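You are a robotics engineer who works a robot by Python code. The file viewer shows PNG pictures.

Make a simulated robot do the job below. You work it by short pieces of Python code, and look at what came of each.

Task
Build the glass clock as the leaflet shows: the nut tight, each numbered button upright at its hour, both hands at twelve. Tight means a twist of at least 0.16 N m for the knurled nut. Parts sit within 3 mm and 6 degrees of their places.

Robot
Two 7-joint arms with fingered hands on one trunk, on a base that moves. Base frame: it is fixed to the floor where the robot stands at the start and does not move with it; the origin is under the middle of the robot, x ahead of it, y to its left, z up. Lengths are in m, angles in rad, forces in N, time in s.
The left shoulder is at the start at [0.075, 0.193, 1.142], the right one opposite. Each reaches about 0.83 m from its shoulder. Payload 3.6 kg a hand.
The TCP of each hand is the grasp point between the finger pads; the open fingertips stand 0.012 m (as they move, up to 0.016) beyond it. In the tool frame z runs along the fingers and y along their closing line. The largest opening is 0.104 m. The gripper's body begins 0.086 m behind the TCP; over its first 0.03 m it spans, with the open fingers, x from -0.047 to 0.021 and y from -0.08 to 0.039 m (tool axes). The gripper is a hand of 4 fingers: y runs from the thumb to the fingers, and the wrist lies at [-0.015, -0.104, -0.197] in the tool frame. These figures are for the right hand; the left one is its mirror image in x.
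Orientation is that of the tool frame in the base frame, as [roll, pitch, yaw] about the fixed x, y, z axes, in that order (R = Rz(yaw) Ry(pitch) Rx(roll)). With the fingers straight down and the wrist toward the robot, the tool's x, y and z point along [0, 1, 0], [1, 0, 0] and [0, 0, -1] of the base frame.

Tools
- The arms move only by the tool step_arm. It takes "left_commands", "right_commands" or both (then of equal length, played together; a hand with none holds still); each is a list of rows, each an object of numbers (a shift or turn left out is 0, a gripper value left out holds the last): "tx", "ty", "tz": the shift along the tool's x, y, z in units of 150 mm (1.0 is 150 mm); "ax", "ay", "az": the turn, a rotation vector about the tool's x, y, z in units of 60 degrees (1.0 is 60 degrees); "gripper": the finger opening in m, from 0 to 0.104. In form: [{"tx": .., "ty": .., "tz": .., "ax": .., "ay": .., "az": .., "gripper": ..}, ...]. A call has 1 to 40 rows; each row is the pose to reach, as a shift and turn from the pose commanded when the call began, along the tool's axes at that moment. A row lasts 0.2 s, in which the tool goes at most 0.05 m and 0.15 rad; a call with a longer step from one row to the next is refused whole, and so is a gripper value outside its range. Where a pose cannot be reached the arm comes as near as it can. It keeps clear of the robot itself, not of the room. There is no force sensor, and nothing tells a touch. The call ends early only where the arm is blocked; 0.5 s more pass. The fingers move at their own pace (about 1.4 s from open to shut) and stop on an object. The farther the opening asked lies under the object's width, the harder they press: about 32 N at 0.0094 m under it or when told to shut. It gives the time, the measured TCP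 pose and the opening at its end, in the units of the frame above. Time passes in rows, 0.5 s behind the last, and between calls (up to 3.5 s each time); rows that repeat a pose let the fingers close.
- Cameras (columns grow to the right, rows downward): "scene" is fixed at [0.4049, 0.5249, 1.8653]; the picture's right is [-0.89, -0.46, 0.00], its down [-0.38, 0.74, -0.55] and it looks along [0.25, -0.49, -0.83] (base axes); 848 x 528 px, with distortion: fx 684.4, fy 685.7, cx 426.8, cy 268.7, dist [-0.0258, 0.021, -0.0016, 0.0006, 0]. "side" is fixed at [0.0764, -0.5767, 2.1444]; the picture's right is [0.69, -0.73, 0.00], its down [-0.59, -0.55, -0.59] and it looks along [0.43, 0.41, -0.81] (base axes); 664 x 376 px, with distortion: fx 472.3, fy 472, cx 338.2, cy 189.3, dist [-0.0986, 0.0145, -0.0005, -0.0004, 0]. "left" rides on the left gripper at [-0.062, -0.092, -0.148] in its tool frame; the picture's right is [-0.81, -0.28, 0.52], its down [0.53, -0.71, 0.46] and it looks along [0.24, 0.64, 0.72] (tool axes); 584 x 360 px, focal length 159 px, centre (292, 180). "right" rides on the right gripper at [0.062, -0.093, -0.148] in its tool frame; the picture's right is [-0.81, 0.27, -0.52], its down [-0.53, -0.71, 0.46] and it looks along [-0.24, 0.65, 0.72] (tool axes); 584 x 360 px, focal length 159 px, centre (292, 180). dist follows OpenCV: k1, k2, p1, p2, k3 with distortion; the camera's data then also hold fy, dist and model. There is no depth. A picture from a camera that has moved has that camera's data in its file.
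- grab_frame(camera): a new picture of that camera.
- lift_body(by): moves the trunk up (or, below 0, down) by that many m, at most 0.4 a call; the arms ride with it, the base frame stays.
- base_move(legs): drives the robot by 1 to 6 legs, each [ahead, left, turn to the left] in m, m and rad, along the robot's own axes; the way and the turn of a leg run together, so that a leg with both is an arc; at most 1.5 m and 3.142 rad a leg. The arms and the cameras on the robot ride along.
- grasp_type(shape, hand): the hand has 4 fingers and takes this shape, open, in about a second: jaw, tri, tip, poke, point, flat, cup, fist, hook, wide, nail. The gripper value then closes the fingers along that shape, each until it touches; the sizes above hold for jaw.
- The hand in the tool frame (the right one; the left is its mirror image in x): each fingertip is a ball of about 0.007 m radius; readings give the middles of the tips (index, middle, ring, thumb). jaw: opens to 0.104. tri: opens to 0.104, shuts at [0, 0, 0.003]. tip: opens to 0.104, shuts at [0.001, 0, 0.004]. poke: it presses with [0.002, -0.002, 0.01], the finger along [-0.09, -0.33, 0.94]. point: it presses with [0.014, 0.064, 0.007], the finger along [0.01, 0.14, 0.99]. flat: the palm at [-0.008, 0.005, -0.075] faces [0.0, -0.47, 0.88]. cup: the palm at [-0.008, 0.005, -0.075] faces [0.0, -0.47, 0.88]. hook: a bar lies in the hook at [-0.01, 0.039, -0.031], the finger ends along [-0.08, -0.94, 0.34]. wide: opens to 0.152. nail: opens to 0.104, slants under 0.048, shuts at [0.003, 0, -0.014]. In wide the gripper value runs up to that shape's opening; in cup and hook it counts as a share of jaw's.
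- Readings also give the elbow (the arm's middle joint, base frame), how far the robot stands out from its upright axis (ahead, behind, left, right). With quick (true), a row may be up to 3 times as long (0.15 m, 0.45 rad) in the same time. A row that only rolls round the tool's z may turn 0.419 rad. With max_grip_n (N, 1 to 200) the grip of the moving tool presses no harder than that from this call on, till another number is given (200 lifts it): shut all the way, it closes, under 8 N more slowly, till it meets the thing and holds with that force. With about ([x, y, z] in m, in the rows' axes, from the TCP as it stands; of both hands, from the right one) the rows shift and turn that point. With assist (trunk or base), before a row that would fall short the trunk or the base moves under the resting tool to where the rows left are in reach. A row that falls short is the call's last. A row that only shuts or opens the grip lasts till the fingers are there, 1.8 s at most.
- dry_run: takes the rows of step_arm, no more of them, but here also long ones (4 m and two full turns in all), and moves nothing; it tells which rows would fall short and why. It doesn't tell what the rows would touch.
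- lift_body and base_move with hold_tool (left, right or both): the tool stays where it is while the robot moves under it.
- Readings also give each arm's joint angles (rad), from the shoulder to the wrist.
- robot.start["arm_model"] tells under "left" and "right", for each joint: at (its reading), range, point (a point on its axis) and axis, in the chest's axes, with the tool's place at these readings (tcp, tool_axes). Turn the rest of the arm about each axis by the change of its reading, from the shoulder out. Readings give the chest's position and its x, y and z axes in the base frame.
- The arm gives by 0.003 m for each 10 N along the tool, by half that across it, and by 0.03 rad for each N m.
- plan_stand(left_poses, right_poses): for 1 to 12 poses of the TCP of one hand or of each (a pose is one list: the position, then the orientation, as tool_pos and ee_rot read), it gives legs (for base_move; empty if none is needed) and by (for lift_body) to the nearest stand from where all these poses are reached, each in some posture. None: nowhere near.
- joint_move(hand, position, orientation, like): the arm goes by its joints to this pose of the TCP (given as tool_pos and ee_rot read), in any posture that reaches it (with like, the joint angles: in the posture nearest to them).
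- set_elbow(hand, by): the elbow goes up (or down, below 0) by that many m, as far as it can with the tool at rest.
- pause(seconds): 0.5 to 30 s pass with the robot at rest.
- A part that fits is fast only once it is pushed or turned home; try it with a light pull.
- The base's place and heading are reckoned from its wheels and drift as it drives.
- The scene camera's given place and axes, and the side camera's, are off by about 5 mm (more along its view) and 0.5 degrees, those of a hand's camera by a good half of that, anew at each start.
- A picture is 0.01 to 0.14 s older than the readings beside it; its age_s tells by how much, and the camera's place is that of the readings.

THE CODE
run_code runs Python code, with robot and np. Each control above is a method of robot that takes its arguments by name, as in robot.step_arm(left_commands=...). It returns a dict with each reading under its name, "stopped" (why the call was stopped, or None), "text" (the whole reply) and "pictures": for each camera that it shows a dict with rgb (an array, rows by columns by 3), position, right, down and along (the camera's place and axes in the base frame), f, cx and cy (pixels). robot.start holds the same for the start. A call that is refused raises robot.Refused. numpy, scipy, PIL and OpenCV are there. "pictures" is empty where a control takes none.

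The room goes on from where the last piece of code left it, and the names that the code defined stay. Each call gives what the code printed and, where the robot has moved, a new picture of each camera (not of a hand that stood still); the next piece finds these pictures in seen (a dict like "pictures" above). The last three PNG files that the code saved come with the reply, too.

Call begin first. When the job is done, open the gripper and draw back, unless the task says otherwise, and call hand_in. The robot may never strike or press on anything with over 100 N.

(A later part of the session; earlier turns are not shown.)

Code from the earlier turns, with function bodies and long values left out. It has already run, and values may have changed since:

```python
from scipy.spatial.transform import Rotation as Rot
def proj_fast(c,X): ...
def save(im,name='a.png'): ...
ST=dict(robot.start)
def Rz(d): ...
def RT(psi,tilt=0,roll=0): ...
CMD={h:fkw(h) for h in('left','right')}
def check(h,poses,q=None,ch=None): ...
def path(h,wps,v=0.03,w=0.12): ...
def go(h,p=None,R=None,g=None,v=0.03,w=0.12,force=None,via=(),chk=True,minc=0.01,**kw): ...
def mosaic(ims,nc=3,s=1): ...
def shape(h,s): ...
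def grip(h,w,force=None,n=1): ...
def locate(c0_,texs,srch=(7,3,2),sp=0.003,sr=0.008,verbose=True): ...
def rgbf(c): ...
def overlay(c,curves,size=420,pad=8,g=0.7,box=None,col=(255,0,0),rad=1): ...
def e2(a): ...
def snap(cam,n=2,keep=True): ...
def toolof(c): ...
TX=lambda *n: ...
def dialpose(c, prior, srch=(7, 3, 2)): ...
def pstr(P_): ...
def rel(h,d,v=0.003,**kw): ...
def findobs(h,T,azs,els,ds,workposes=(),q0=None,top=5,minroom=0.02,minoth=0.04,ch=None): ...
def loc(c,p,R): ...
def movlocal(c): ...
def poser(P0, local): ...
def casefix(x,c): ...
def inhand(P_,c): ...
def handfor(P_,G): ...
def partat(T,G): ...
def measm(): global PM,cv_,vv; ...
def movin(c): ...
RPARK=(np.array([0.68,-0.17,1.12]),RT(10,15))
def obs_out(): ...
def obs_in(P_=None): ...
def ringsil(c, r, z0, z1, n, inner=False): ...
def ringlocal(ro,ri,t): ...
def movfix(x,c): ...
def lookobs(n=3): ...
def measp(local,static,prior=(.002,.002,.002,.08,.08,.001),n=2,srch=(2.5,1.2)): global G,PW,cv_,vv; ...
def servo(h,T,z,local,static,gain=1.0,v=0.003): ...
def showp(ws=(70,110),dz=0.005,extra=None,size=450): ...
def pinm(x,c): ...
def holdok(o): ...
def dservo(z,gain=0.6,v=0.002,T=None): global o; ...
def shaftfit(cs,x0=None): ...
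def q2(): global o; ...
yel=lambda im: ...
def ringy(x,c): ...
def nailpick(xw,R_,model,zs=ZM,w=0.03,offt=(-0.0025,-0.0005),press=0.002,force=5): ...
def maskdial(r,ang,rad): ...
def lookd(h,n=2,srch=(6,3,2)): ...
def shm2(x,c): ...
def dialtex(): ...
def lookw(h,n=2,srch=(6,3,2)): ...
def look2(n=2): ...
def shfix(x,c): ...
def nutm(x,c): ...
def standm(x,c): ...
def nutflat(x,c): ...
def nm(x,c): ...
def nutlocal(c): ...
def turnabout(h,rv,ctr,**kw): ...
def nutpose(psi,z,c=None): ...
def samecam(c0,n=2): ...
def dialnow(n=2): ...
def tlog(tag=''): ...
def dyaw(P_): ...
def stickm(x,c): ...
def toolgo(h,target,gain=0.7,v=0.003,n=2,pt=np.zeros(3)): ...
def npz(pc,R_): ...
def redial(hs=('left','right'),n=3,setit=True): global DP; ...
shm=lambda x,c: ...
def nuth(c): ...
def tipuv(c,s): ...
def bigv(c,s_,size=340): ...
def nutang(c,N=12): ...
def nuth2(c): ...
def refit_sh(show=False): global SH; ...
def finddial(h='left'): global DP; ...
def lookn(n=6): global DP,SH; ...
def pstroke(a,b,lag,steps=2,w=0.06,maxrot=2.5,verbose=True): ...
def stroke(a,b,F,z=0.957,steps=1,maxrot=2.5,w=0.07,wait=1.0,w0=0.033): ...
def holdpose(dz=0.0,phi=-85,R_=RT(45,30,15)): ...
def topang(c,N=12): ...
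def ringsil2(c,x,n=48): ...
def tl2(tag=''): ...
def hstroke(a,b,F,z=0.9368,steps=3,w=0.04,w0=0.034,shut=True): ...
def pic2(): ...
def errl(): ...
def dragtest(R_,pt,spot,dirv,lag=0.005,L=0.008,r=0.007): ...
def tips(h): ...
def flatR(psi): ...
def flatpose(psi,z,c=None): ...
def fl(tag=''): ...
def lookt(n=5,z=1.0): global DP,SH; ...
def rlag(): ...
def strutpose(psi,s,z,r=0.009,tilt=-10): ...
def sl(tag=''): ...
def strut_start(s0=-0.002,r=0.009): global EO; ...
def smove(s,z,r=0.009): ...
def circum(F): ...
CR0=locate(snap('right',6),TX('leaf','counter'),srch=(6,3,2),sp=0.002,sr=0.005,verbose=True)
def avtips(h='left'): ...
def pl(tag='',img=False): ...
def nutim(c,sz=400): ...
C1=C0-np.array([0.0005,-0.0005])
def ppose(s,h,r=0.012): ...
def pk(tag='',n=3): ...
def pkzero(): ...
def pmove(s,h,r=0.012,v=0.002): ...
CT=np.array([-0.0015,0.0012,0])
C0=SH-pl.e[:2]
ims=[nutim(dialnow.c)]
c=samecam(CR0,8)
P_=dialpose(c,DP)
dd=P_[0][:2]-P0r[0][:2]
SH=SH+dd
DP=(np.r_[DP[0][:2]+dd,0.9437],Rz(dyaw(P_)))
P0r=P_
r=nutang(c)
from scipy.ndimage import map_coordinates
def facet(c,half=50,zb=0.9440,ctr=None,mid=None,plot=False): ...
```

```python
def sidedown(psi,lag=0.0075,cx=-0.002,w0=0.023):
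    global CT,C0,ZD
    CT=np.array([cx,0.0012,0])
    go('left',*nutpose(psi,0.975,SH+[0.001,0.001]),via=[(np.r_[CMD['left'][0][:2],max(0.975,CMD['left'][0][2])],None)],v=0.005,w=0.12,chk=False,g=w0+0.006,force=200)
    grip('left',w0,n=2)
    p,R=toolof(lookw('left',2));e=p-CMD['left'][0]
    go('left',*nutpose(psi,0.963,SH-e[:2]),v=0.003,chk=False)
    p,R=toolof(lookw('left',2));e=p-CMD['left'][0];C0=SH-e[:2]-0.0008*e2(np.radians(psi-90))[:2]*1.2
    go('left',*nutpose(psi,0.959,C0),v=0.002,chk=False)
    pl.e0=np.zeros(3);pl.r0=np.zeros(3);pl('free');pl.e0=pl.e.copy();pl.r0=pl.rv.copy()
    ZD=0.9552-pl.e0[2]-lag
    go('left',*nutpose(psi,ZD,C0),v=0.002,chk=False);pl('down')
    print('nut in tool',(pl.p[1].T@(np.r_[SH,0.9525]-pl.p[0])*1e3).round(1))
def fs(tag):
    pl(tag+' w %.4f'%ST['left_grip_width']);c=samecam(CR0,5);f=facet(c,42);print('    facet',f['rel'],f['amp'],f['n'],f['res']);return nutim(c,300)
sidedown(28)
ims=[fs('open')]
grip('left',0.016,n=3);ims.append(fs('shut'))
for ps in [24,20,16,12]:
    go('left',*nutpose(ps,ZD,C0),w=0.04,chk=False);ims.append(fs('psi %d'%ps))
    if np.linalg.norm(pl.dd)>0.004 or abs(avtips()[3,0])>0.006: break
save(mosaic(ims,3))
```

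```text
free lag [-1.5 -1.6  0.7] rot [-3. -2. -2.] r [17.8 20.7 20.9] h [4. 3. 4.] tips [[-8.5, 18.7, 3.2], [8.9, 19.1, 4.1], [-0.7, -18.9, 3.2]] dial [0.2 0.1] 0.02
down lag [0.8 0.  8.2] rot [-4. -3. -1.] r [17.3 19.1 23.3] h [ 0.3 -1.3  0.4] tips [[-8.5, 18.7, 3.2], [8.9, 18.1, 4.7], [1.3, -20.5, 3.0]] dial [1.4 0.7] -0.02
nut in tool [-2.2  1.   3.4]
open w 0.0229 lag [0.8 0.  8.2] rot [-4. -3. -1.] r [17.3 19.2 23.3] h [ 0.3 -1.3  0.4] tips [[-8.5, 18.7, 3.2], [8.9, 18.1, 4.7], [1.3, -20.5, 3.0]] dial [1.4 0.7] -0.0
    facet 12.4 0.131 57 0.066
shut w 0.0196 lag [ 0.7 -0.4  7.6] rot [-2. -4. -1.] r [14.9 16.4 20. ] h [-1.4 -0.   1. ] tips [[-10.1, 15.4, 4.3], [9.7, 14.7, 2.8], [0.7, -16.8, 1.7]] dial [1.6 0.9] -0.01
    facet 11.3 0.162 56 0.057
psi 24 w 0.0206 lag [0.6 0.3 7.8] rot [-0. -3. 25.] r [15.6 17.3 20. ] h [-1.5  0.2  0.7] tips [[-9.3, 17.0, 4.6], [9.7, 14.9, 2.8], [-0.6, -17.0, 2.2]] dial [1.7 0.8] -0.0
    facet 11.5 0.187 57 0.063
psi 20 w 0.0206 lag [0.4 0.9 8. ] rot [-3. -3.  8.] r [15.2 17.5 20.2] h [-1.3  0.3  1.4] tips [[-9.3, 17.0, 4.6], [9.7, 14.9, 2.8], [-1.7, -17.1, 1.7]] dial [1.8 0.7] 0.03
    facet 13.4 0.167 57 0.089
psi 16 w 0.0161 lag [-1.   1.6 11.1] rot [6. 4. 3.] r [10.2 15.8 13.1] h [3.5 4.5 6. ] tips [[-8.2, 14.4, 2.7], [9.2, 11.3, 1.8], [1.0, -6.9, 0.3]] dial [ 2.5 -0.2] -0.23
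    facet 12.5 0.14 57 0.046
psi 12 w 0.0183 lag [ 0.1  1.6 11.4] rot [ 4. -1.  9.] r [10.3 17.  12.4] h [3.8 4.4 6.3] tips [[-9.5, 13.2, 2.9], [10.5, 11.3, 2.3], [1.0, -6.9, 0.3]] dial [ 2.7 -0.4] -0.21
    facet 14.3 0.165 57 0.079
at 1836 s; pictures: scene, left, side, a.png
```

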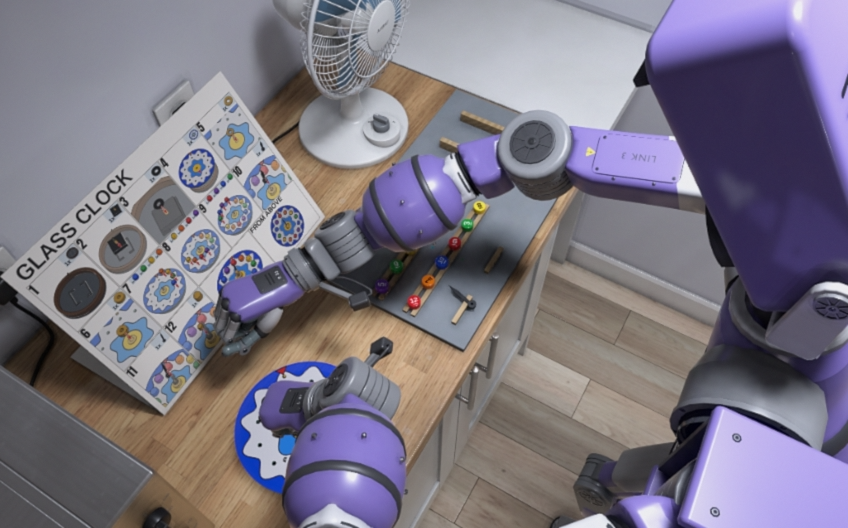

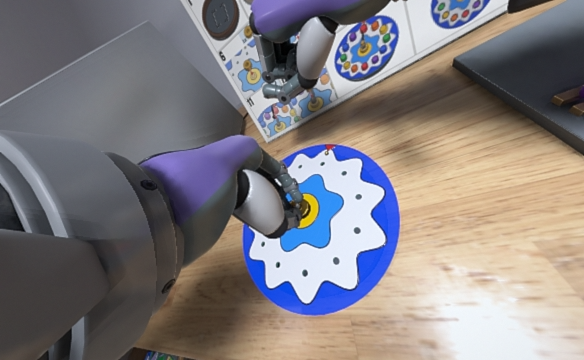

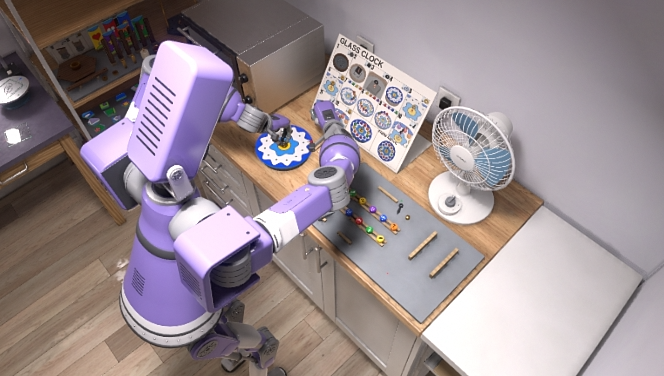

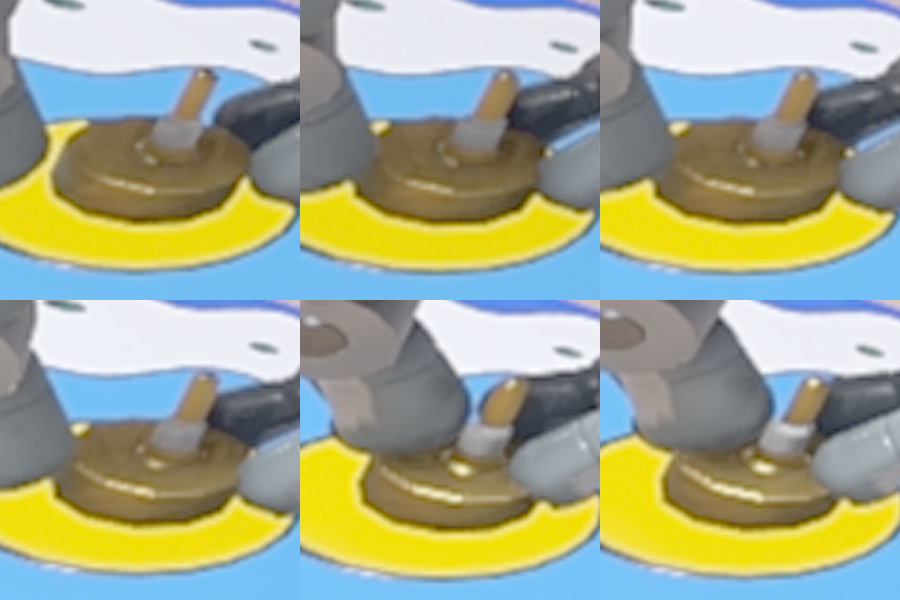

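```python
grip('left',0.016,force=2,n=1)
go('left',np.r_[CMD['left'][0][:2],0.978],None,v=0.003,chk=False)
grip('left',0.02,force=200,n=2)
go('left',*nutpose(28,0.985,SH),v=0.006,w=0.12,chk=False)
def recentre(n=8):
    global SH,DP,P0r
    c=samecam(CR0,n);P_=dialpose(c,DP);dd=P_[0][:2]-P0r[0][:2];SH=SH+dd;DP=(np.r_[DP[0][:2]+dd,0.9437],Rz(dyaw(P_)));P0r=P_
    r=nutang(c);f=facet(c,60);print('moved',(dd*1e3).round(1),'yaw',round(dyaw(P_),2),'NUT rel',round((r[0][0][1]-dyaw(P_))%30,1),'facet',f['rel'],f['amp']);return c
recentre()
def topdown(psi,lag,w0=0.006,ct=(0.0005,0.0005)):
    global CT,C0,ZD
    CT=np.r_[ct,0]
    go('left',*nutpose(psi,0.980,SH+[0.001,0.001]),via=[(np.r_[CMD['left'][0][:2],max(0.98,CMD['left'][0][2])],None)],v=0.005,w=0.12,chk=False,g=w0+0.008,force=200)
    grip('left',w0,n=3)
    p,R=toolof(lookw('left',2));e=p-CMD['left'][0]
    go('left',*nutpose(psi,0.970,SH-e[:2]),v=0.003,chk=False)
    p,R=toolof(lookw('left',2));e=p-CMD['left'][0];C0=SH-e[:2]
    go('left',*nutpose(psi,0.966,C0),v=0.002,chk=False)
    pl.e0=np.zeros(3);pl.r0=np.zeros(3);pl('free');pl.e0=pl.e.copy();pl.r0=pl.rv.copy()
    ZD=0.9628-pl.e0[2]-lag*1.03
    go('left',*nutpose(psi,ZD,C0),v=0.002,chk=False);pl('down')
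topdown(28,0.0095)
ims=[fs('down')]
for ps in [18,8,-2,-12,-22]:
    go('left',*nutpose(ps,ZD,C0),w=0.07,chk=False);ims.append(fs('psi %d'%ps))
    if np.linalg.norm(pl.dd)>0.004 or pl.e[2]<0.006: break
go('left',np.r_[CMD['left'][0][:2],0.975],None,v=0.003,chk=False)
go('left',*nutpose(28,0.985,SH),via=[(np.r_[CMD['left'][0][:2],0.985],None)],v=0.006,w=0.12,chk=False)
recentre()
save(mosaic(ims,3))
```

```text
moved [ 0.2 -0.4] yaw -35.29 NUT rel 9.0 facet 12.7 0.13
free lag [-1.8 -0.8  0.7] rot [ 4. -0. -3.] r [11.8 12.7 11.6] h [ 9.8  9.6 10.3] tips [[-7.8, 9.7, 4.4], [8.6, 10.3, 4.6], [-0.3, -10.7, 3.9]] dial [ 0.1 -0.2] 0.02
down lag [ 1.9 -0.3 10.3] rot [-0. -8.  2.] r [13.9 11.4 11.6] h [7.7 8.  6.8] tips [[-9.0, 10.8, 3.2], [8.6, 9.2, 2.9], [-0.3, -10.7, 3.9]] dial [1.6 0.1] 0.0
down w 0.0074 lag [ 1.9 -0.3 10.3] rot [-0. -8.  2.] r [13.9 11.4 11.6] h [7.7 8.  6.8] tips [[-9.0, 10.8, 3.2], [8.6, 9.2, 2.9], [-0.3, -10.7, 3.9]] dial [1.6 0.1] 0.01
    facet 13.1 0.164 57 0.055
psi 18 w 0.0075 lag [ 1.9  0.5 10.2] rot [  1. -10.   3.] r [13.7 10.8 12.4] h [6.8 8.6 8.7] tips [[-9.3, 10.2, 4.0], [8.3, 7.6, 2.2], [-1.5, -11.8, 1.9]] dial [1.5 0.3] 0.02
    facet 12.1 0.133 57 0.054
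psi 8 w 0.0069 lag [ 1.5 -1.   9.7] rot [-7. -5.  5.] r [12.2  9.2 11.9] h [6.3 8.7 8. ] tips [[-8.3, 8.6, 4.0], [9.8, 4.5, 1.5], [-1.6, -10.6, 2.2]] dial [ 1.4 -0.2] -0.09
    facet 13.2 0.182 57 0.06
psi -2 w 0.0063 lag [ 1.  -1.1  9.3] rot [-7. -4.  8.] r [12.5  9.4 10.8] h [7.  7.5 7.6] tips [[-7.9, 9.0, 2.9], [10.3, 5.1, 2.3], [-2.3, -8.9, 2.2]] dial [1.1 0.1] -0.06
    facet 13.0 0.175 57 0.06
psi -12 w 0.0084 lag [ 0.9 -0.9  9.2] rot [-10.  -8.   6.] r [13.1  8.4 13. ] h [6.8 8.8 7.1] tips [[-8.4, 9.2, 3.0], [9.9, 4.0, 0.9], [-5.4, -9.5, 2.5]] dial [1.5 0.3] -0.02
    facet 12.9 0.164 57 0.052
psi -22 w 0.0066 lag [ 1.3 -0.6  9.3] rot [-14.  -2.   3.] r [11.6  8.7 12.9] h [6.8 8.2 7.9] tips [[-7.9, 7.4, 3.1], [8.8, 5.2, 1.6], [-6.4, -9.6, 1.9]] dial [1.3 0.2] -0.1
    facet 12.3 0.2 57 0.07
moved [-0.4  1. ] yaw -35.42 NUT rel 10.5 facet 13.9 0.157
at 1858 s; pictures: scene, left, side, a.png
```

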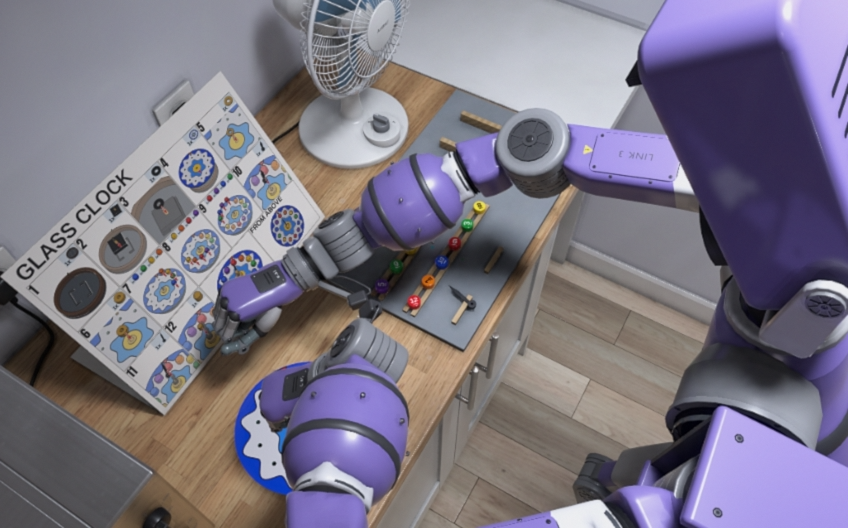

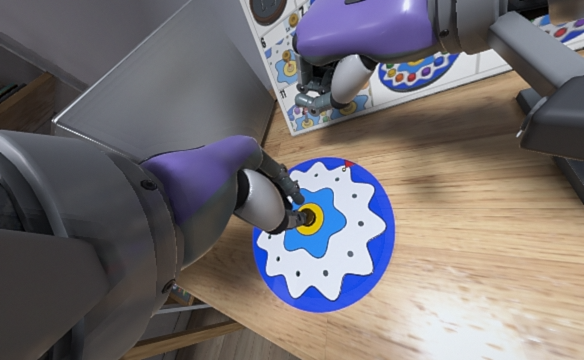

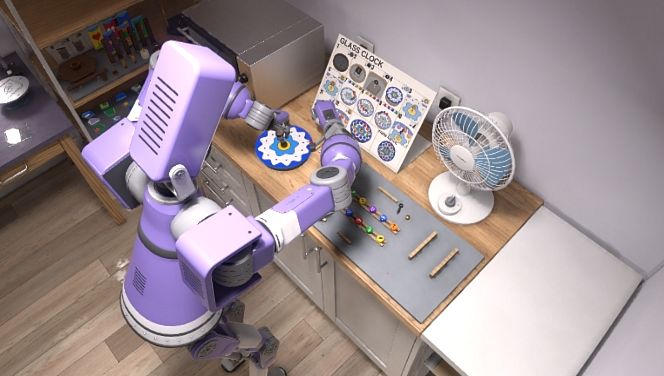

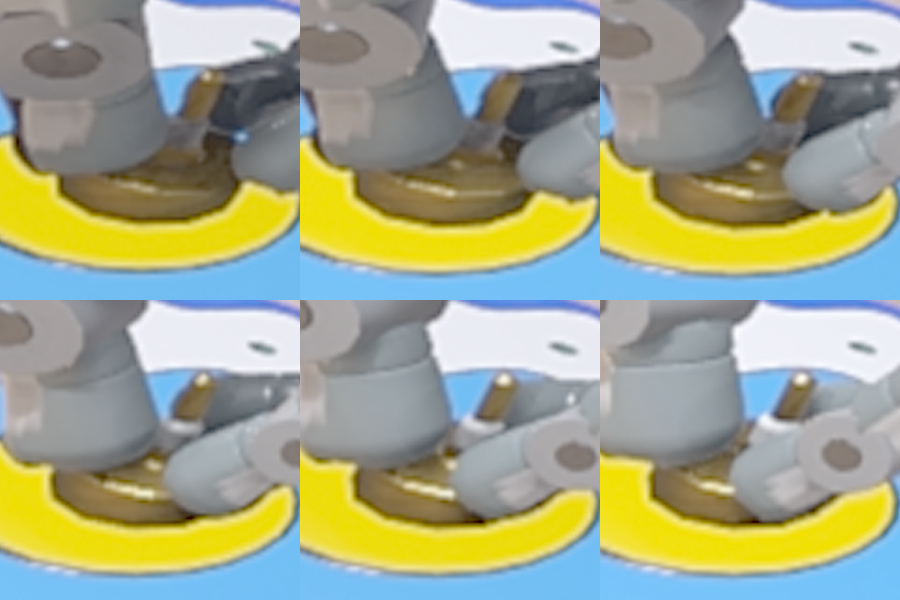

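```python
PSI=28;Uv=e2(np.radians(PSI-90));Nv=e2(np.radians(PSI));MU=np.array([Uv,Nv,[0,0,1]])
def ql(tag='',n=3,fac=True):
    c=locate(snap('left',n),TX('leaf','counter'),srch=(8,3,2),sp=0.003,sr=0.01,verbose=False);p,R=toolof(c);Pl=dialpose(c,DP)
    cr=samecam(CR0,4);Pr=dialpose(cr,DP)
    if ql.d0 is None: ql.d0=Pl[0].copy();ql.e0=p-CMD['left'][0];ql.r0=Rot.from_matrix(R@CMD['left'][1].T).as_rotvec();ql.p0=Pr[0].copy()
    dd=Pl[0]-ql.d0;dd[2]=0;e=MU@(p-CMD['left'][0]-ql.e0);rv=MU@(Rot.from_matrix(R@CMD['left'][1].T).as_rotvec()-ql.r0)
    F_=avtips()[[0,1,3]];T_=(p+F_@R.T-np.r_[SH,0.9525]-dd)@MU.T
    f=facet(cr,42) if fac else None
    print(tag,'lag',(e*1e3).round(1),'rot',(rv*1e3).round(0),'I/M/T',(T_*1e3).round(1).tolist(),'x',(F_[:,0]*1e3).round(1),'dial',(MU@dd*1e3)[:2].round(1),round(dyaw(Pl),2),'rcam',(MU@(Pr[0]-ql.p0)*1e3).round(1),'w',ST['left_grip_width'],'' if f is None else 'facet %.1f (%.2f)'%(f['rel'],f['amp']))
    ql.e=e;ql.T=T_;ql.dd=dd;ql.f=f;return nutim(cr,300)
def standon(lag,cx=-0.002,w0=0.023):
    global CT,C0,ZD
    CT=np.array([cx,0.0012,0])
    go('left',*nutpose(PSI,0.975,SH+[0.001,0.001]),via=[(np.r_[CMD['left'][0][:2],max(0.975,CMD['left'][0][2])],None)],v=0.005,w=0.12,chk=False,g=w0+0.006,force=200)
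    grip('left',w0,n=2)
    p,R=toolof(lookw('left',2));e=p-CMD['left'][0]
    go('left',*nutpose(PSI,0.965,SH-e[:2]-0.002*Uv[:2]),v=0.003,chk=False)
    p,R=toolof(lookw('left',2));e=p-CMD['left'][0];C0=SH-e[:2]-0.0005*Uv[:2]
    go('left',*nutpose(PSI,0.959,C0),v=0.002,chk=False)
    ql.d0=None;ql('free');ZD=0.9552-ql.e0[2]-lag
    go('left',*nutpose(PSI,ZD,C0),v=0.002,chk=False);return ql('down')
def shove(s): go('left',*nutpose(PSI,ZD,C0+s*Uv[:2]),v=0.001,chk=False)
ims=[standon(0.011,cx=0.002,w0=0.036)]
for s in [1.5,3,4.5,6]:
    shove(s*1e-3);ims.append(ql('s %.1f'%s))
    if np.linalg.norm(ql.dd)>0.002: break
go('left',np.r_[CMD['left'][0][:2],0.962],None,v=0.003,chk=False);ql('up')
save(mosaic(ims,3))
```

```text
free lag [0. 0. 0.] rot [0. 0. 0.] I/M/T [[10.5, 23.8, 3.3], [-7.4, 23.9, 2.5], [1.0, -26.9, 4.3]] x [-9.2  8.7  0.3] dial [0. 0.] -35.78 rcam [0. 0. 0.] w 0.0363 facet 14.9 (0.19)
down lag [ 1.5  0.5 11.8] rot [-2. -9. -1.] I/M/T [[12.1, 24.4, -0.1], [-5.8, 24.5, -1.1], [1.7, -26.1, 0.7]] x [-9.2  8.7  1.2] dial [-0.  -0.1] -35.79 rcam [0.7 1.6 0.5] w 0.0363 facet 13.7 (0.17)
s 1.5 lag [ 0.8  1.1 11.5] rot [-3. -7. -1.] I/M/T [[12.8, 25.1, -0.4], [-5.2, 24.2, -1.2], [3.0, -27.0, 0.9]] x [-9.2  8.8  0.6] dial [-0.  -0.3] -35.73 rcam [ 0.5  1.8 -0.3] w 0.0369 facet 11.6 (0.16)
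s 3.0 lag [ 2.5  0.7 10.4] rot [  5. -10.   0.] I/M/T [[15.2, 21.7, -0.9], [-3.0, 20.5, 0.0], [4.5, -20.6, 0.8]] x [-8.6  9.6  2.2] dial [ 0.1 -0.4] -35.81 rcam [ 0.1  1.5 -0.3] w 0.0363 facet 14.2 (0.15)
s 4.5 lag [ 1.5 -0.2 11.1] rot [ 2. -8. -0.] I/M/T [[15.0, 20.9, -1.6], [-1.7, 20.7, -0.8], [5.2, -22.3, 0.6]] x [-7.8  8.9  2. ] dial [ 0.1 -0.3] -35.76 rcam [ 0.1  1.8 -1. ] w 0.0325 facet 12.9 (0.18)
s 6.0 lag [ 0.4  0.1 10.7] rot [ 5. -6.  0.] I/M/T [[15.2, 21.0, 0.3], [-1.3, 21.0, -1.1], [5.6, -24.3, 0.7]] x [-7.6  8.9  2. ] dial [ 0.1 -0.3] -35.83 rcam [ 0.3  1.6 -1.4] w 0.0356 facet 11.2 (0.16)
up lag [ 0.6 -0.5 -0.6] rot [ 1. -0.  0.] I/M/T [[15.5, 22.7, 4.8], [0.3, 23.7, 4.7], [7.6, -28.2, 6.5]] x [-7.7  7.5  0.3] dial [ 0.  -0.3] -35.79 rcam [-0.2  0.  -0.7] w 0.0366 facet 11.7 (0.16)
at 1870 s; pictures: scene, left, side, a.png
```

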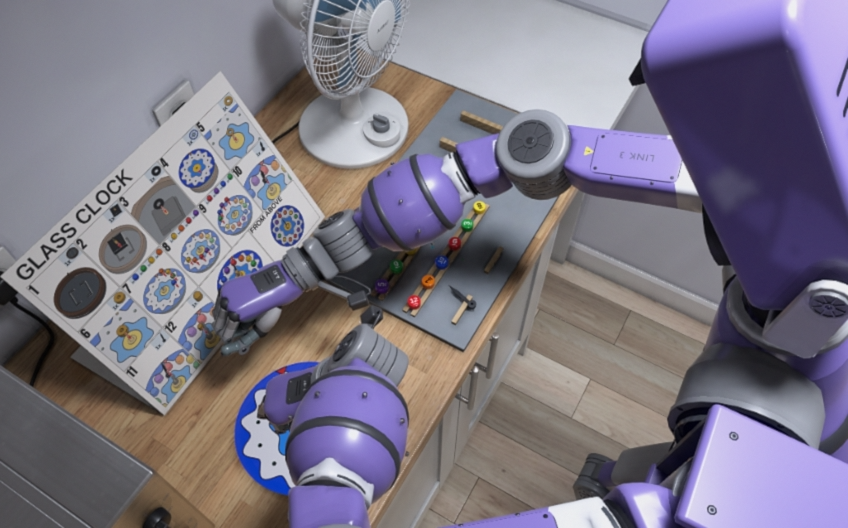

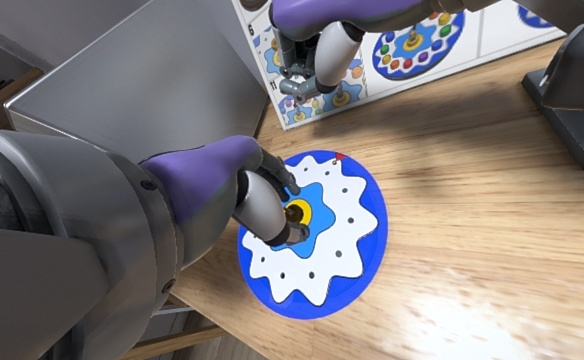

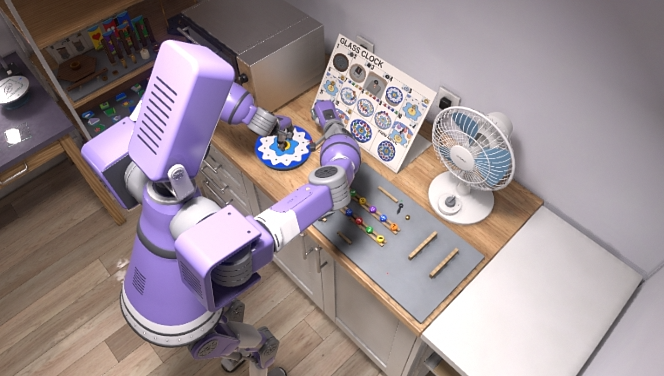

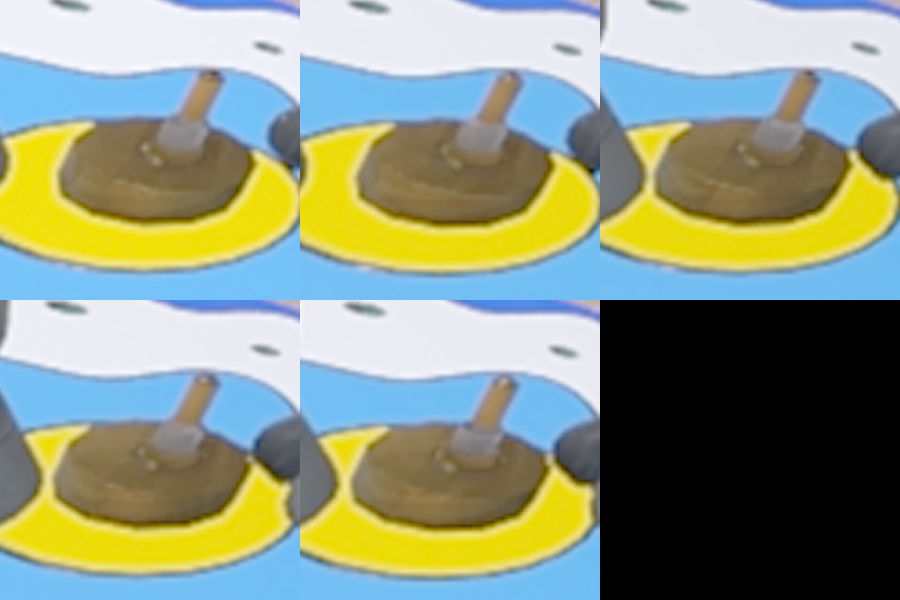

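```python
ims=[standon(0.010,cx=-0.001,w0=0.023)]
grip('left',0.0,force=16,n=2);ims.append(ql('shut'))
for s in [1.5,3,4.5,6,7.5]:
    if np.linalg.norm(ql.dd)>0.003 or ST['left_grip_width']<0.0145 or ql.T[:,2].max()>0.0035: break
    shove(s*1e-3);ims.append(ql('s %.1f'%s))
grip('left',0.024,force=16,n=2)
go('left',np.r_[CMD['left'][0][:2],0.975],None,v=0.003,chk=False);ims.append(ql('up'))
save(mosaic(ims,4))
```

```text
free lag [0. 0. 0.] rot [0. 0. 0.] I/M/T [[7.4, 18.9, 2.8], [-10.9, 18.1, 2.7], [-1.5, -19.6, 3.1]] x [-8.8  9.5  0.1] dial [0. 0.] -35.77 rcam [0. 0. 0.] w 0.0235 facet 14.0 (0.16)
down lag [ 1.1  0.6 10.1] rot [-0. -7.  0.] I/M/T [[8.5, 19.0, -0.5], [-9.6, 19.2, 0.1], [-1.2, -19.6, 0.7]] x [-8.8  9.3  0.9] dial [ 0.1 -0.3] -35.79 rcam [0.5 1.8 0.1] w 0.0262 facet 14.0 (0.16)
shut lag [ 1.8 -0.6  9.3] rot [ 1. -8. -1.] I/M/T [[9.5, 15.0, -1.1], [-8.7, 15.7, -0.8], [-1.5, -17.8, 0.0]] x [-9.2  9.   1.8] dial [ 0.1 -0.3] -35.79 rcam [-0.1  1.8 -0.7] w 0.0238 facet 12.4 (0.12)
s 1.5 lag [ 1.1 -0.6  9.8] rot [ 4. -7.  1.] I/M/T [[8.5, 15.9, -0.8], [-9.0, 16.4, -0.4], [-0.9, -17.3, 0.4]] x [-7.4 10.1  2. ] dial [ 0.1 -0.3] -35.78 rcam [ 0.4  1.8 -0.9] w 0.022 facet 13.2 (0.16)
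s 3.0 lag [-0.2 -0.4  9.8] rot [ 1. -5.  1.] I/M/T [[10.2, 14.6, -0.9], [-8.8, 16.5, -0.4], [-1.6, -18.2, 0.4]] x [-8.9 10.1  2.9] dial [ 0.1 -0.3] -35.79 rcam [ 0.3  1.9 -0.9] w 0.0213 facet 12.7 (0.17)
s 4.5 lag [-0.6 -0.2  9.7] rot [-0. -2.  3.] I/M/T [[10.9, 13.3, 0.0], [-7.7, 16.7, -0.4], [-0.4, -18.0, 0.4]] x [-8.5 10.1  2.9] dial [ 0.1 -0.3] -35.78 rcam [ 0.8  1.7 -1. ] w 0.0213 facet 11.0 (0.16)
s 6.0 lag [-1.2 -0.2  9.7] rot [-0. -2.  2.] I/M/T [[11.7, 13.4, 0.0], [-6.9, 16.8, -0.4], [0.8, -17.2, 0.1]] x [-8.5 10.1  2.5] dial [ 0.1 -0.4] -35.71 rcam [ 0.1  2.1 -1.4] w 0.021 facet 11.3 (0.14)
s 7.5 lag [-1.3  0.   9.6] rot [-0. -1.  3.] I/M/T [[12.6, 12.8, -0.4], [-5.4, 16.9, -0.5], [2.3, -17.0, -0.0]] x [-7.8 10.1  2.5] dial [ 0.1 -0.3] -35.69 rcam [ 0.5  1.9 -1.2] w 0.0212 facet 9.9 (0.15)
up lag [ 0.5 -0.4  0.7] rot [ 1. -0. -0.] I/M/T [[15.8, 17.5, 18.4], [-1.7, 18.0, 18.9], [6.6, -20.5, 19.4]] x [-9.2  8.3  0. ] dial [0. 0.] -35.85 rcam [ 0.1  0.  -0.5] w 0.025 facet 12.4 (0.16)
at 1885 s; pictures: scene, left, side, a.png
```

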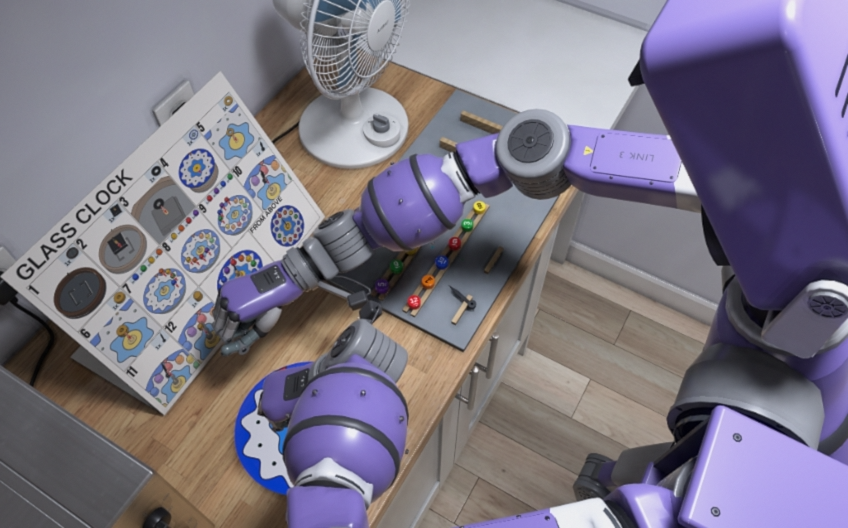

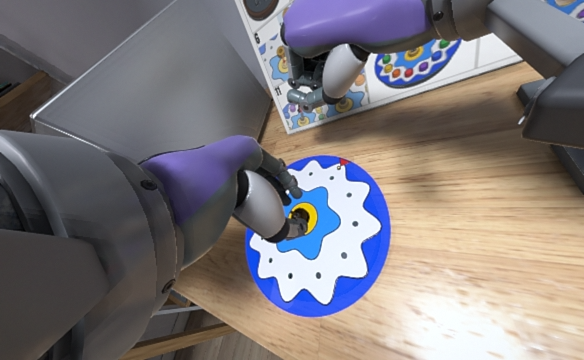

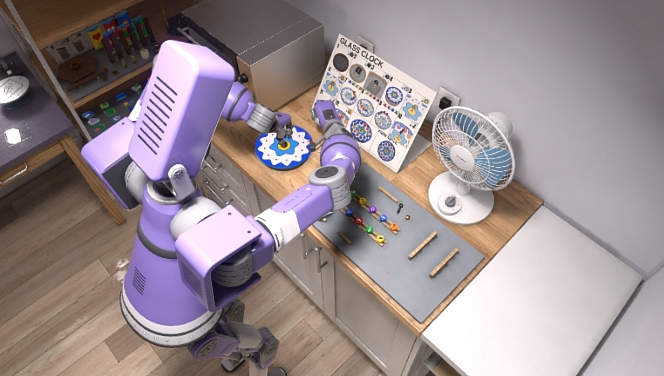

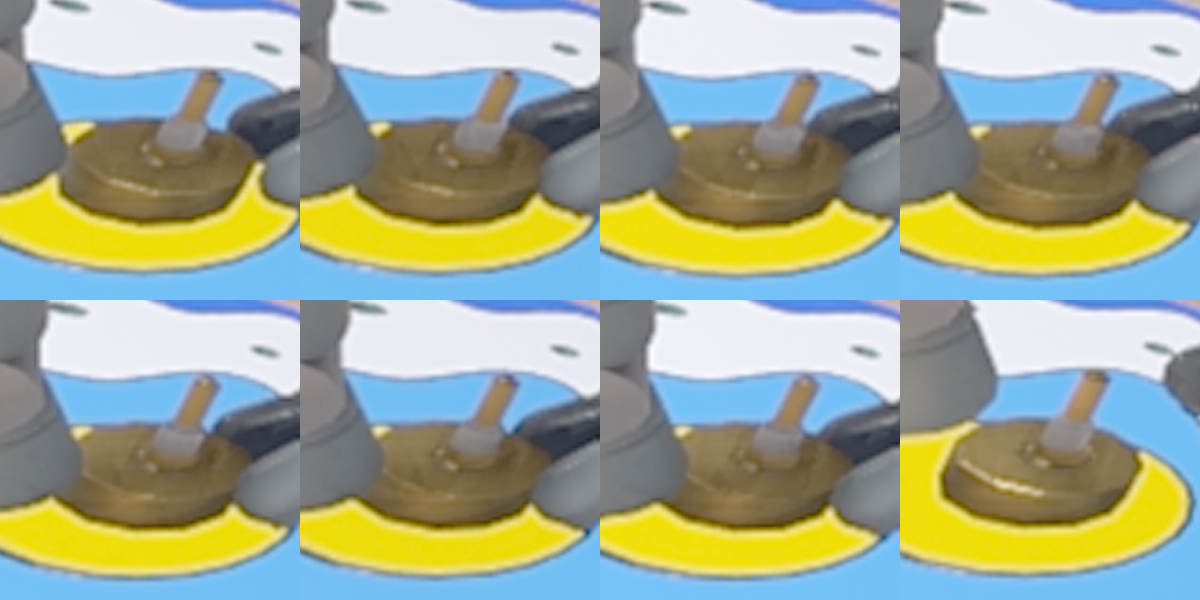

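```python
print(CR0['position'],CR0['along'],RPARK, globals().get('LPARK'))
for ps in [-30,-15,0,20,40,60,80,100]:
    print(ps,check('right',path('right',[(np.r_[SH,1.0],RT(50)),(np.r_[SH,0.95],RT(ps))])))
```

```text
[0.7133 0.1514 1.0562] [ 0.6921  0.7071 -0.1449] (array([ 0.68, -0.17,  1.12]), array([[-0.1736,  0.9513,  0.2549],
       [ 0.9848,  0.1677,  0.0449],
       [ 0.    ,  0.2588, -0.9659]])) None
-30 {'err': np.float64(0.0192), 'room': (-0.013, 'case/fing'), 'other': (-0.116, 'fore/fore'), 'q': array([ 1.55, -0.4 , -1.69,  0.88, -2.38,  1.6 , -1.23]), 'margin': 0.0}
-15 {'err': np.float64(0.0), 'room': (-0.01, 'case/fing'), 'other': (-0.117, 'fore/fore'), 'q': array([ 1.69, -0.37, -1.88,  1.01, -2.2 ,  1.39, -1.33]), 'margin': 0.03}
0 {'err': np.float64(0.0), 'room': (-0.01, 'case/fing'), 'other': (-0.111, 'fore/fore'), 'q': array([ 1.73, -0.27, -1.91,  1.16, -2.22,  1.23, -1.47]), 'margin': 0.13}
20 {'err': np.float64(0.0), 'room': (-0.01, 'case/fing'), 'other': (-0.096, 'fore/fore'), 'q': array([ 1.78, -0.17, -1.96,  1.27, -2.2 ,  0.98, -1.72]), 'margin': 0.23}
40 {'err': np.float64(0.0), 'room': (-0.01, 'case/fing'), 'other': (-0.069, 'fore/fore'), 'q': array([ 1.83, -0.12, -2.02,  1.28, -2.05,  0.7 , -2.08]), 'margin': 0.29}
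60 {'err': np.float64(0.0), 'room': (-0.01, 'case/fing'), 'other': (-0.064, 'fing/fing'), 'q': array([ 1.78, -0.07, -1.97,  1.19, -1.69,  0.56, -2.78]), 'margin': 0.22}
80 {'err': np.float64(0.1131), 'room': (0.011, 'case/fing'), 'other': (-0.065, 'fing/fing'), 'q': array([ 1.98, -0.01, -2.22,  1.24, -1.48,  0.33, -3.  ]), 'margin': 0.0}
100 {'err': np.float64(0.1836), 'room': (0.026, 'case/fing'), 'other': (-0.059, 'cam/fore'), 'q': array([ 1.98,  0.13, -2.11,  1.39, -1.84,  0.34, -3.  ]), 'margin': 0.0}
at 1885 s; pictures: none, as the robot has not moved
```

```python
WP=[(np.r_[SH,0.95],RT(ps)) for ps in(40,20,0)]
res=findobs('left',np.r_[SH,0.95],[-110,-90,-70,-50],[30,40,50],[0.14,0.17,0.2,0.24],WP,top=12,minroom=0.012,minoth=0.02)
```

```text
at 1885 s; pictures: none, as the robot has not moved
```

```python
WP=[(np.r_[SH,0.95],RT(ps)) for ps in(45,25)]
res=findobs('left',np.r_[SH,0.95],[-90,-70,-50,-30,-10],[25,40,55],[0.16,0.2,0.25,0.3],WP,top=12,minroom=0.012,minoth=0.015)
```

```text
(-10, 25, 0.16, (20, 55, 0), array([0.7086, 0.4362, 1.0078])) (array([504., 204.]), 0.015, 'oven', 0.032, 0.44)
(-10, 25, 0.16, (5, 40, 20), array([0.7024, 0.4397, 0.9861])) (array([458., 128.]), 0.02, 'oven', 0.027, 0.39)
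(-10, 25, 0.2, (20, 55, 0), array([0.6729, 0.4425, 1.0247])) (array([504., 204.]), 0.023, 'oven', 0.039, 0.31)
(-10, 25, 0.16, (5, 55, 0), array([0.7343, 0.3953, 1.0078])) (array([431., 224.]), 0.026, 'oven', 0.032, 0.51)
(-30, 25, 0.16, (-15, 55, 0), array([0.7676, 0.3804, 1.0078])) (array([431., 224.]), 0.025, 'oven', 0.044, 0.33)
(-10, 25, 0.2, (5, 40, 20), array([0.6667, 0.446 , 1.003 ])) (array([458., 128.]), 0.023, 'oven', 0.039, 0.25)
(-10, 40, 0.25, (5, 55, 0), array([0.6885, 0.4033, 1.1009])) (array([479., 291.]), 0.042, 'oven', 0.025, 0.17)
(-10, 25, 0.2, (20, 40, 0), array([0.6649, 0.4396, 0.9799])) (array([452., 158.]), 0.03, 'oven', 0.039, 0.29)
(-10, 25, 0.25, (20, 55, 0), array([0.6283, 0.4504, 1.0458])) (array([504., 204.]), 0.057, 'oven', 0.065, 0.15)
(-10, 25, 0.2, (5, 55, 0), array([0.6986, 0.4016, 1.0247])) (array([431., 224.]), 0.042, 'oven', 0.031, 0.37)
(-30, 40, 0.25, (-15, 55, 0), array([0.7274, 0.4036, 1.1009])) (array([479., 291.]), 0.015, 'oven', 0.041, 0.43)
(-30, 55, 0.25, (-15, 40, 0), array([0.7609, 0.3817, 1.1002])) (array([464., 296.]), 0.027, 'oven', 0.024, 0.49)
at 1885 s; pictures: none, as the robot has not moved
```

```python
res=findobs('left',np.r_[SH,0.95],[-50,-40,-30,-20],[25,32,38],[0.125,0.14,0.155],WP,top=12,minroom=0.012,minoth=0.012)
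```

```text
(-20, 38, 0.125, (-5, 55, 0), array([0.7953, 0.3734, 1.0171])) (array([471., 280.]), 0.023, 'case', 0.02, 0.61)
(-30, 38, 0.125, (-15, 55, 0), array([0.8079, 0.3571, 1.0171])) (array([471., 280.]), 0.023, 'case', 0.027, 0.39)
(-30, 38, 0.125, (-15, 40, 20), array([0.7932, 0.4098, 0.9954])) (array([505., 172.]), 0.014, 'oven', 0.016, 0.59)
(-50, 38, 0.125, (-35, 40, 20), array([0.828 , 0.3738, 0.9954])) (array([505., 172.]), 0.012, 'oven', 0.032, 0.72)
(-30, 32, 0.125, (-15, 40, 20), array([0.7867, 0.4135, 0.9847])) (array([482., 150.]), 0.012, 'case', 0.024, 0.59)
(-30, 38, 0.14, (-15, 55, 0), array([0.7977, 0.363 , 1.0264])) (array([471., 280.]), 0.022, 'oven', 0.019, 0.4)
(-20, 32, 0.125, (-5, 55, 0), array([0.7883, 0.3759, 1.0064])) (array([450., 251.]), 0.012, 'case', 0.03, 0.59)
(-30, 32, 0.125, (-15, 55, 0), array([0.8014, 0.3609, 1.0064])) (array([450., 251.]), 0.012, 'case', 0.028, 0.36)
(-30, 38, 0.155, (-15, 55, 0), array([0.7875, 0.3689, 1.0356])) (array([471., 280.]), 0.023, 'oven', 0.014, 0.41)
(-20, 32, 0.14, (-5, 55, 0), array([0.7763, 0.3803, 1.0144])) (array([450., 251.]), 0.023, 'case', 0.023, 0.6)
(-30, 32, 0.14, (-15, 55, 0), array([0.7904, 0.3672, 1.0144])) (array([450., 251.]), 0.023, 'case', 0.03, 0.37)
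(-30, 32, 0.155, (-15, 55, 0), array([0.7794, 0.3736, 1.0223])) (array([450., 251.]), 0.026, 'oven', 0.027, 0.37)
at 1885 s; pictures: none, as the robot has not moved
```

```python
go('left',np.r_[SH+[-0.005,0.01],1.03],RT(15),via=[(np.r_[CMD['left'][0][:2],1.01],None)],v=0.015,chk=False)
obs_out()
shape('left','fist')
LOBS=(np.array([0.800,0.361,1.013]),RT(-15,55))
go('left',*LOBS,via=[(LOBS[0]+[-0.02,0,0.05],RT(-10,45))],v=0.02,minc=0.008)
print(ST['left_joint angles'])
shape('right','tri')
go('right',np.r_[SH,1.02],RT(42),via=[([0.69,0.1,1.08],RT(35,5))],v=0.025,g=0.029,minc=0.008)
```

```text
[1.457, 1.134, -1.881, 1.702, -1.22, -0.757, 2.63]
at 1901 s; pictures: scene, right, left, side
```

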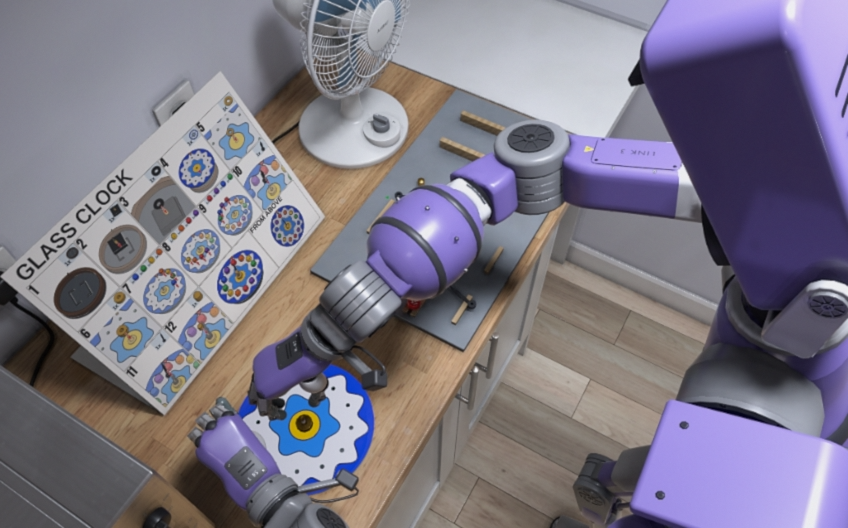

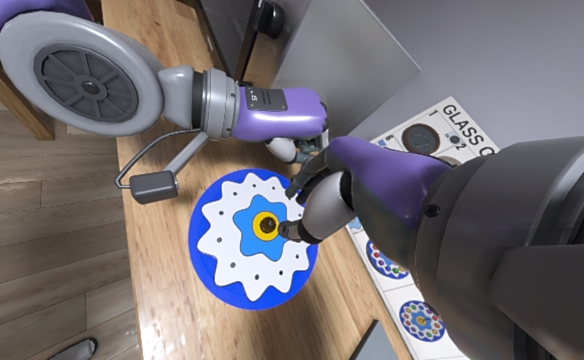

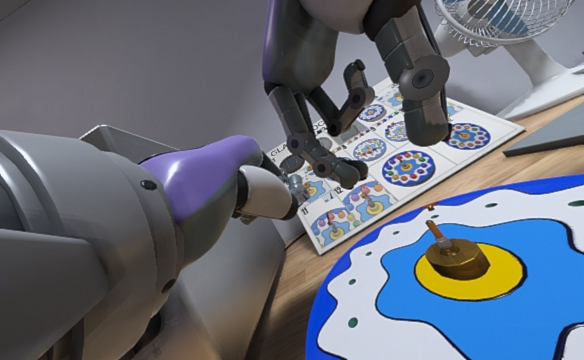

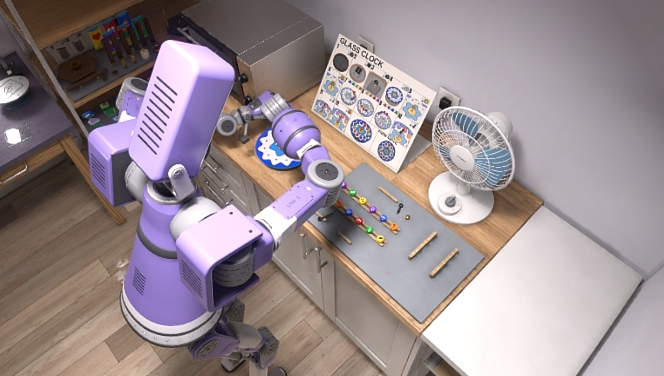

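```python
CL0=lookw('left',6);print(CL0['ok'],(CL0['d']*1e3).round(1),CL0['position'])
P0r=dialpose(CL0,DP);print(pstr(P0r))
for k in range(2):
    c=samecam(CL0,6);r=nutang(c);print(r,'rel',(r[0][0][1]-dyaw(P0r))%30,facet(c,60),facet(c,42))
def limg(c,sz=300): return overlay(c,[],sz,box=[*proj_fast(CL0,np.r_[SH,0.952][None])[0],90],g=0.5)
def rpose(psi,z,c): R_=RT(psi);return np.r_[c,z]-R_@CT,R_
def rq(tag='',n=3,fac=True,mid=None):
    c=locate(snap('right',n),TX('leaf','counter'),srch=(8,3,2),sp=0.003,sr=0.01,verbose=False);p,R=toolof(c);Pl=dialpose(c,DP)
    cr=samecam(CL0,4);Pr=dialpose(cr,DP)
    if rq.d0 is None: rq.d0=Pl[0].copy();rq.e0=p-CMD['right'][0];rq.r0=Rot.from_matrix(R@CMD['right'][1].T).as_rotvec();rq.p0=Pr[0].copy()
    ps=np.degrees(np.arctan2(R[1,1],R[0,1]));MU=np.array([e2(np.radians(ps-90)),e2(np.radians(ps)),[0,0,1]])
    dd=Pl[0]-rq.d0;dd[2]=0;e=MU@(p-CMD['right'][0]-rq.e0);rv=MU@(Rot.from_matrix(R@CMD['right'][1].T).as_rotvec()-rq.r0)
    F_=avtips('right')[[0,1,3]];T_=(p+F_@R.T-np.r_[SH,0.9525]-(Pl[0]-DP[0]))@MU.T
    f=facet(cr,42,mid=mid) if fac else None
    print(tag,'lag',(e*1e3).round(1),'rot',(rv*1e3).round(0),'I/M/T',(T_*1e3).round(1).tolist(),'x',(F_[:,0]*1e3).round(1),'dial',(MU@dd*1e3)[:2].round(1),round(dyaw(Pr),2),'lcam',(MU@(Pr[0]-rq.p0)*1e3).round(1),'w',ST['right_grip_width'],'' if f is None else 'facet %.1f (%.2f)'%(f['rel'],f['amp']))
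    rq.e=e;rq.T=T_;rq.dd=dd;rq.f=f;rq.yaw=dyaw(Pr);return limg(cr)
def rstand(psi,lag,cx=0.0,w0=0.024,cy=0.0012):
    global CT,C0,ZD
    CT=np.array([cx,cy,0])
    go('right',*rpose(psi,0.978,SH),via=[(np.r_[CMD['right'][0][:2],max(0.978,CMD['right'][0][2])],None)],v=0.006,w=0.12,chk=False,g=w0+0.006,force=200)
    grip('right',w0,n=2)
    p,R=toolof(lookw('right',2));e=p-CMD['right'][0]
    go('right',*rpose(psi,0.966,SH-e[:2]),v=0.003,chk=False)
    p,R=toolof(lookw('right',2));e=p-CMD['right'][0];C0=SH-e[:2]
    go('right',*rpose(psi,0.960,C0),v=0.002,chk=False)
    p,R=toolof(lookw('right',2));ez=p[2]-CMD['right'][0][2]
    rq.d0=None;im=rq('free');ZD=0.9552-ez-lag
    return im
ims=[rstand(42,0.008)]
save(mosaic(ims,1,2))
```

```text
True [-0.8  0.6 -0.6 -0.2  4.1 -1.7] [0.6154 0.3474 1.0214]
[0.7097 0.2934 0.9435] yaw -35.81 tilt [-0.02  0.12]
([(0.075, 5.7)], array([0.709 , 0.2931, 0.9532])) rel 11.508415269693458 {'rel': np.float64(18.9), 'amp': np.float64(0.028), 'n': 76, 'res': np.float64(0.059), 'r': np.float64(9.9), 'a0': 150} {'rel': np.float64(21.8), 'amp': np.float64(0.039), 'n': 57, 'res': np.float64(0.045), 'r': np.float64(9.9), 'a0': 150}
([(0.063, 5.1)], array([0.709 , 0.2931, 0.9532])) rel 10.908415269693457 {'rel': np.float64(18.6), 'amp': np.float64(0.028), 'n': 76, 'res': np.float64(0.058), 'r': np.float64(9.9), 'a0': 150} {'rel': np.float64(21.5), 'amp': np.float64(0.039), 'n': 57, 'res': np.float64(0.045), 'r': np.float64(9.9), 'a0': 150}
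free lag [0. 0. 0.] rot [0. 0. 0.] I/M/T [[-7.6, 16.9, 5.8], [8.4, 17.9, 6.5], [-0.3, -22.7, 7.2]] x [ 7.9 -8.1  0.6] dial [0. 0.] -35.91 lcam [0. 0. 0.] w 0.025 facet 23.4 (0.04)
at 1906 s; pictures: scene, right, side, a.png
```

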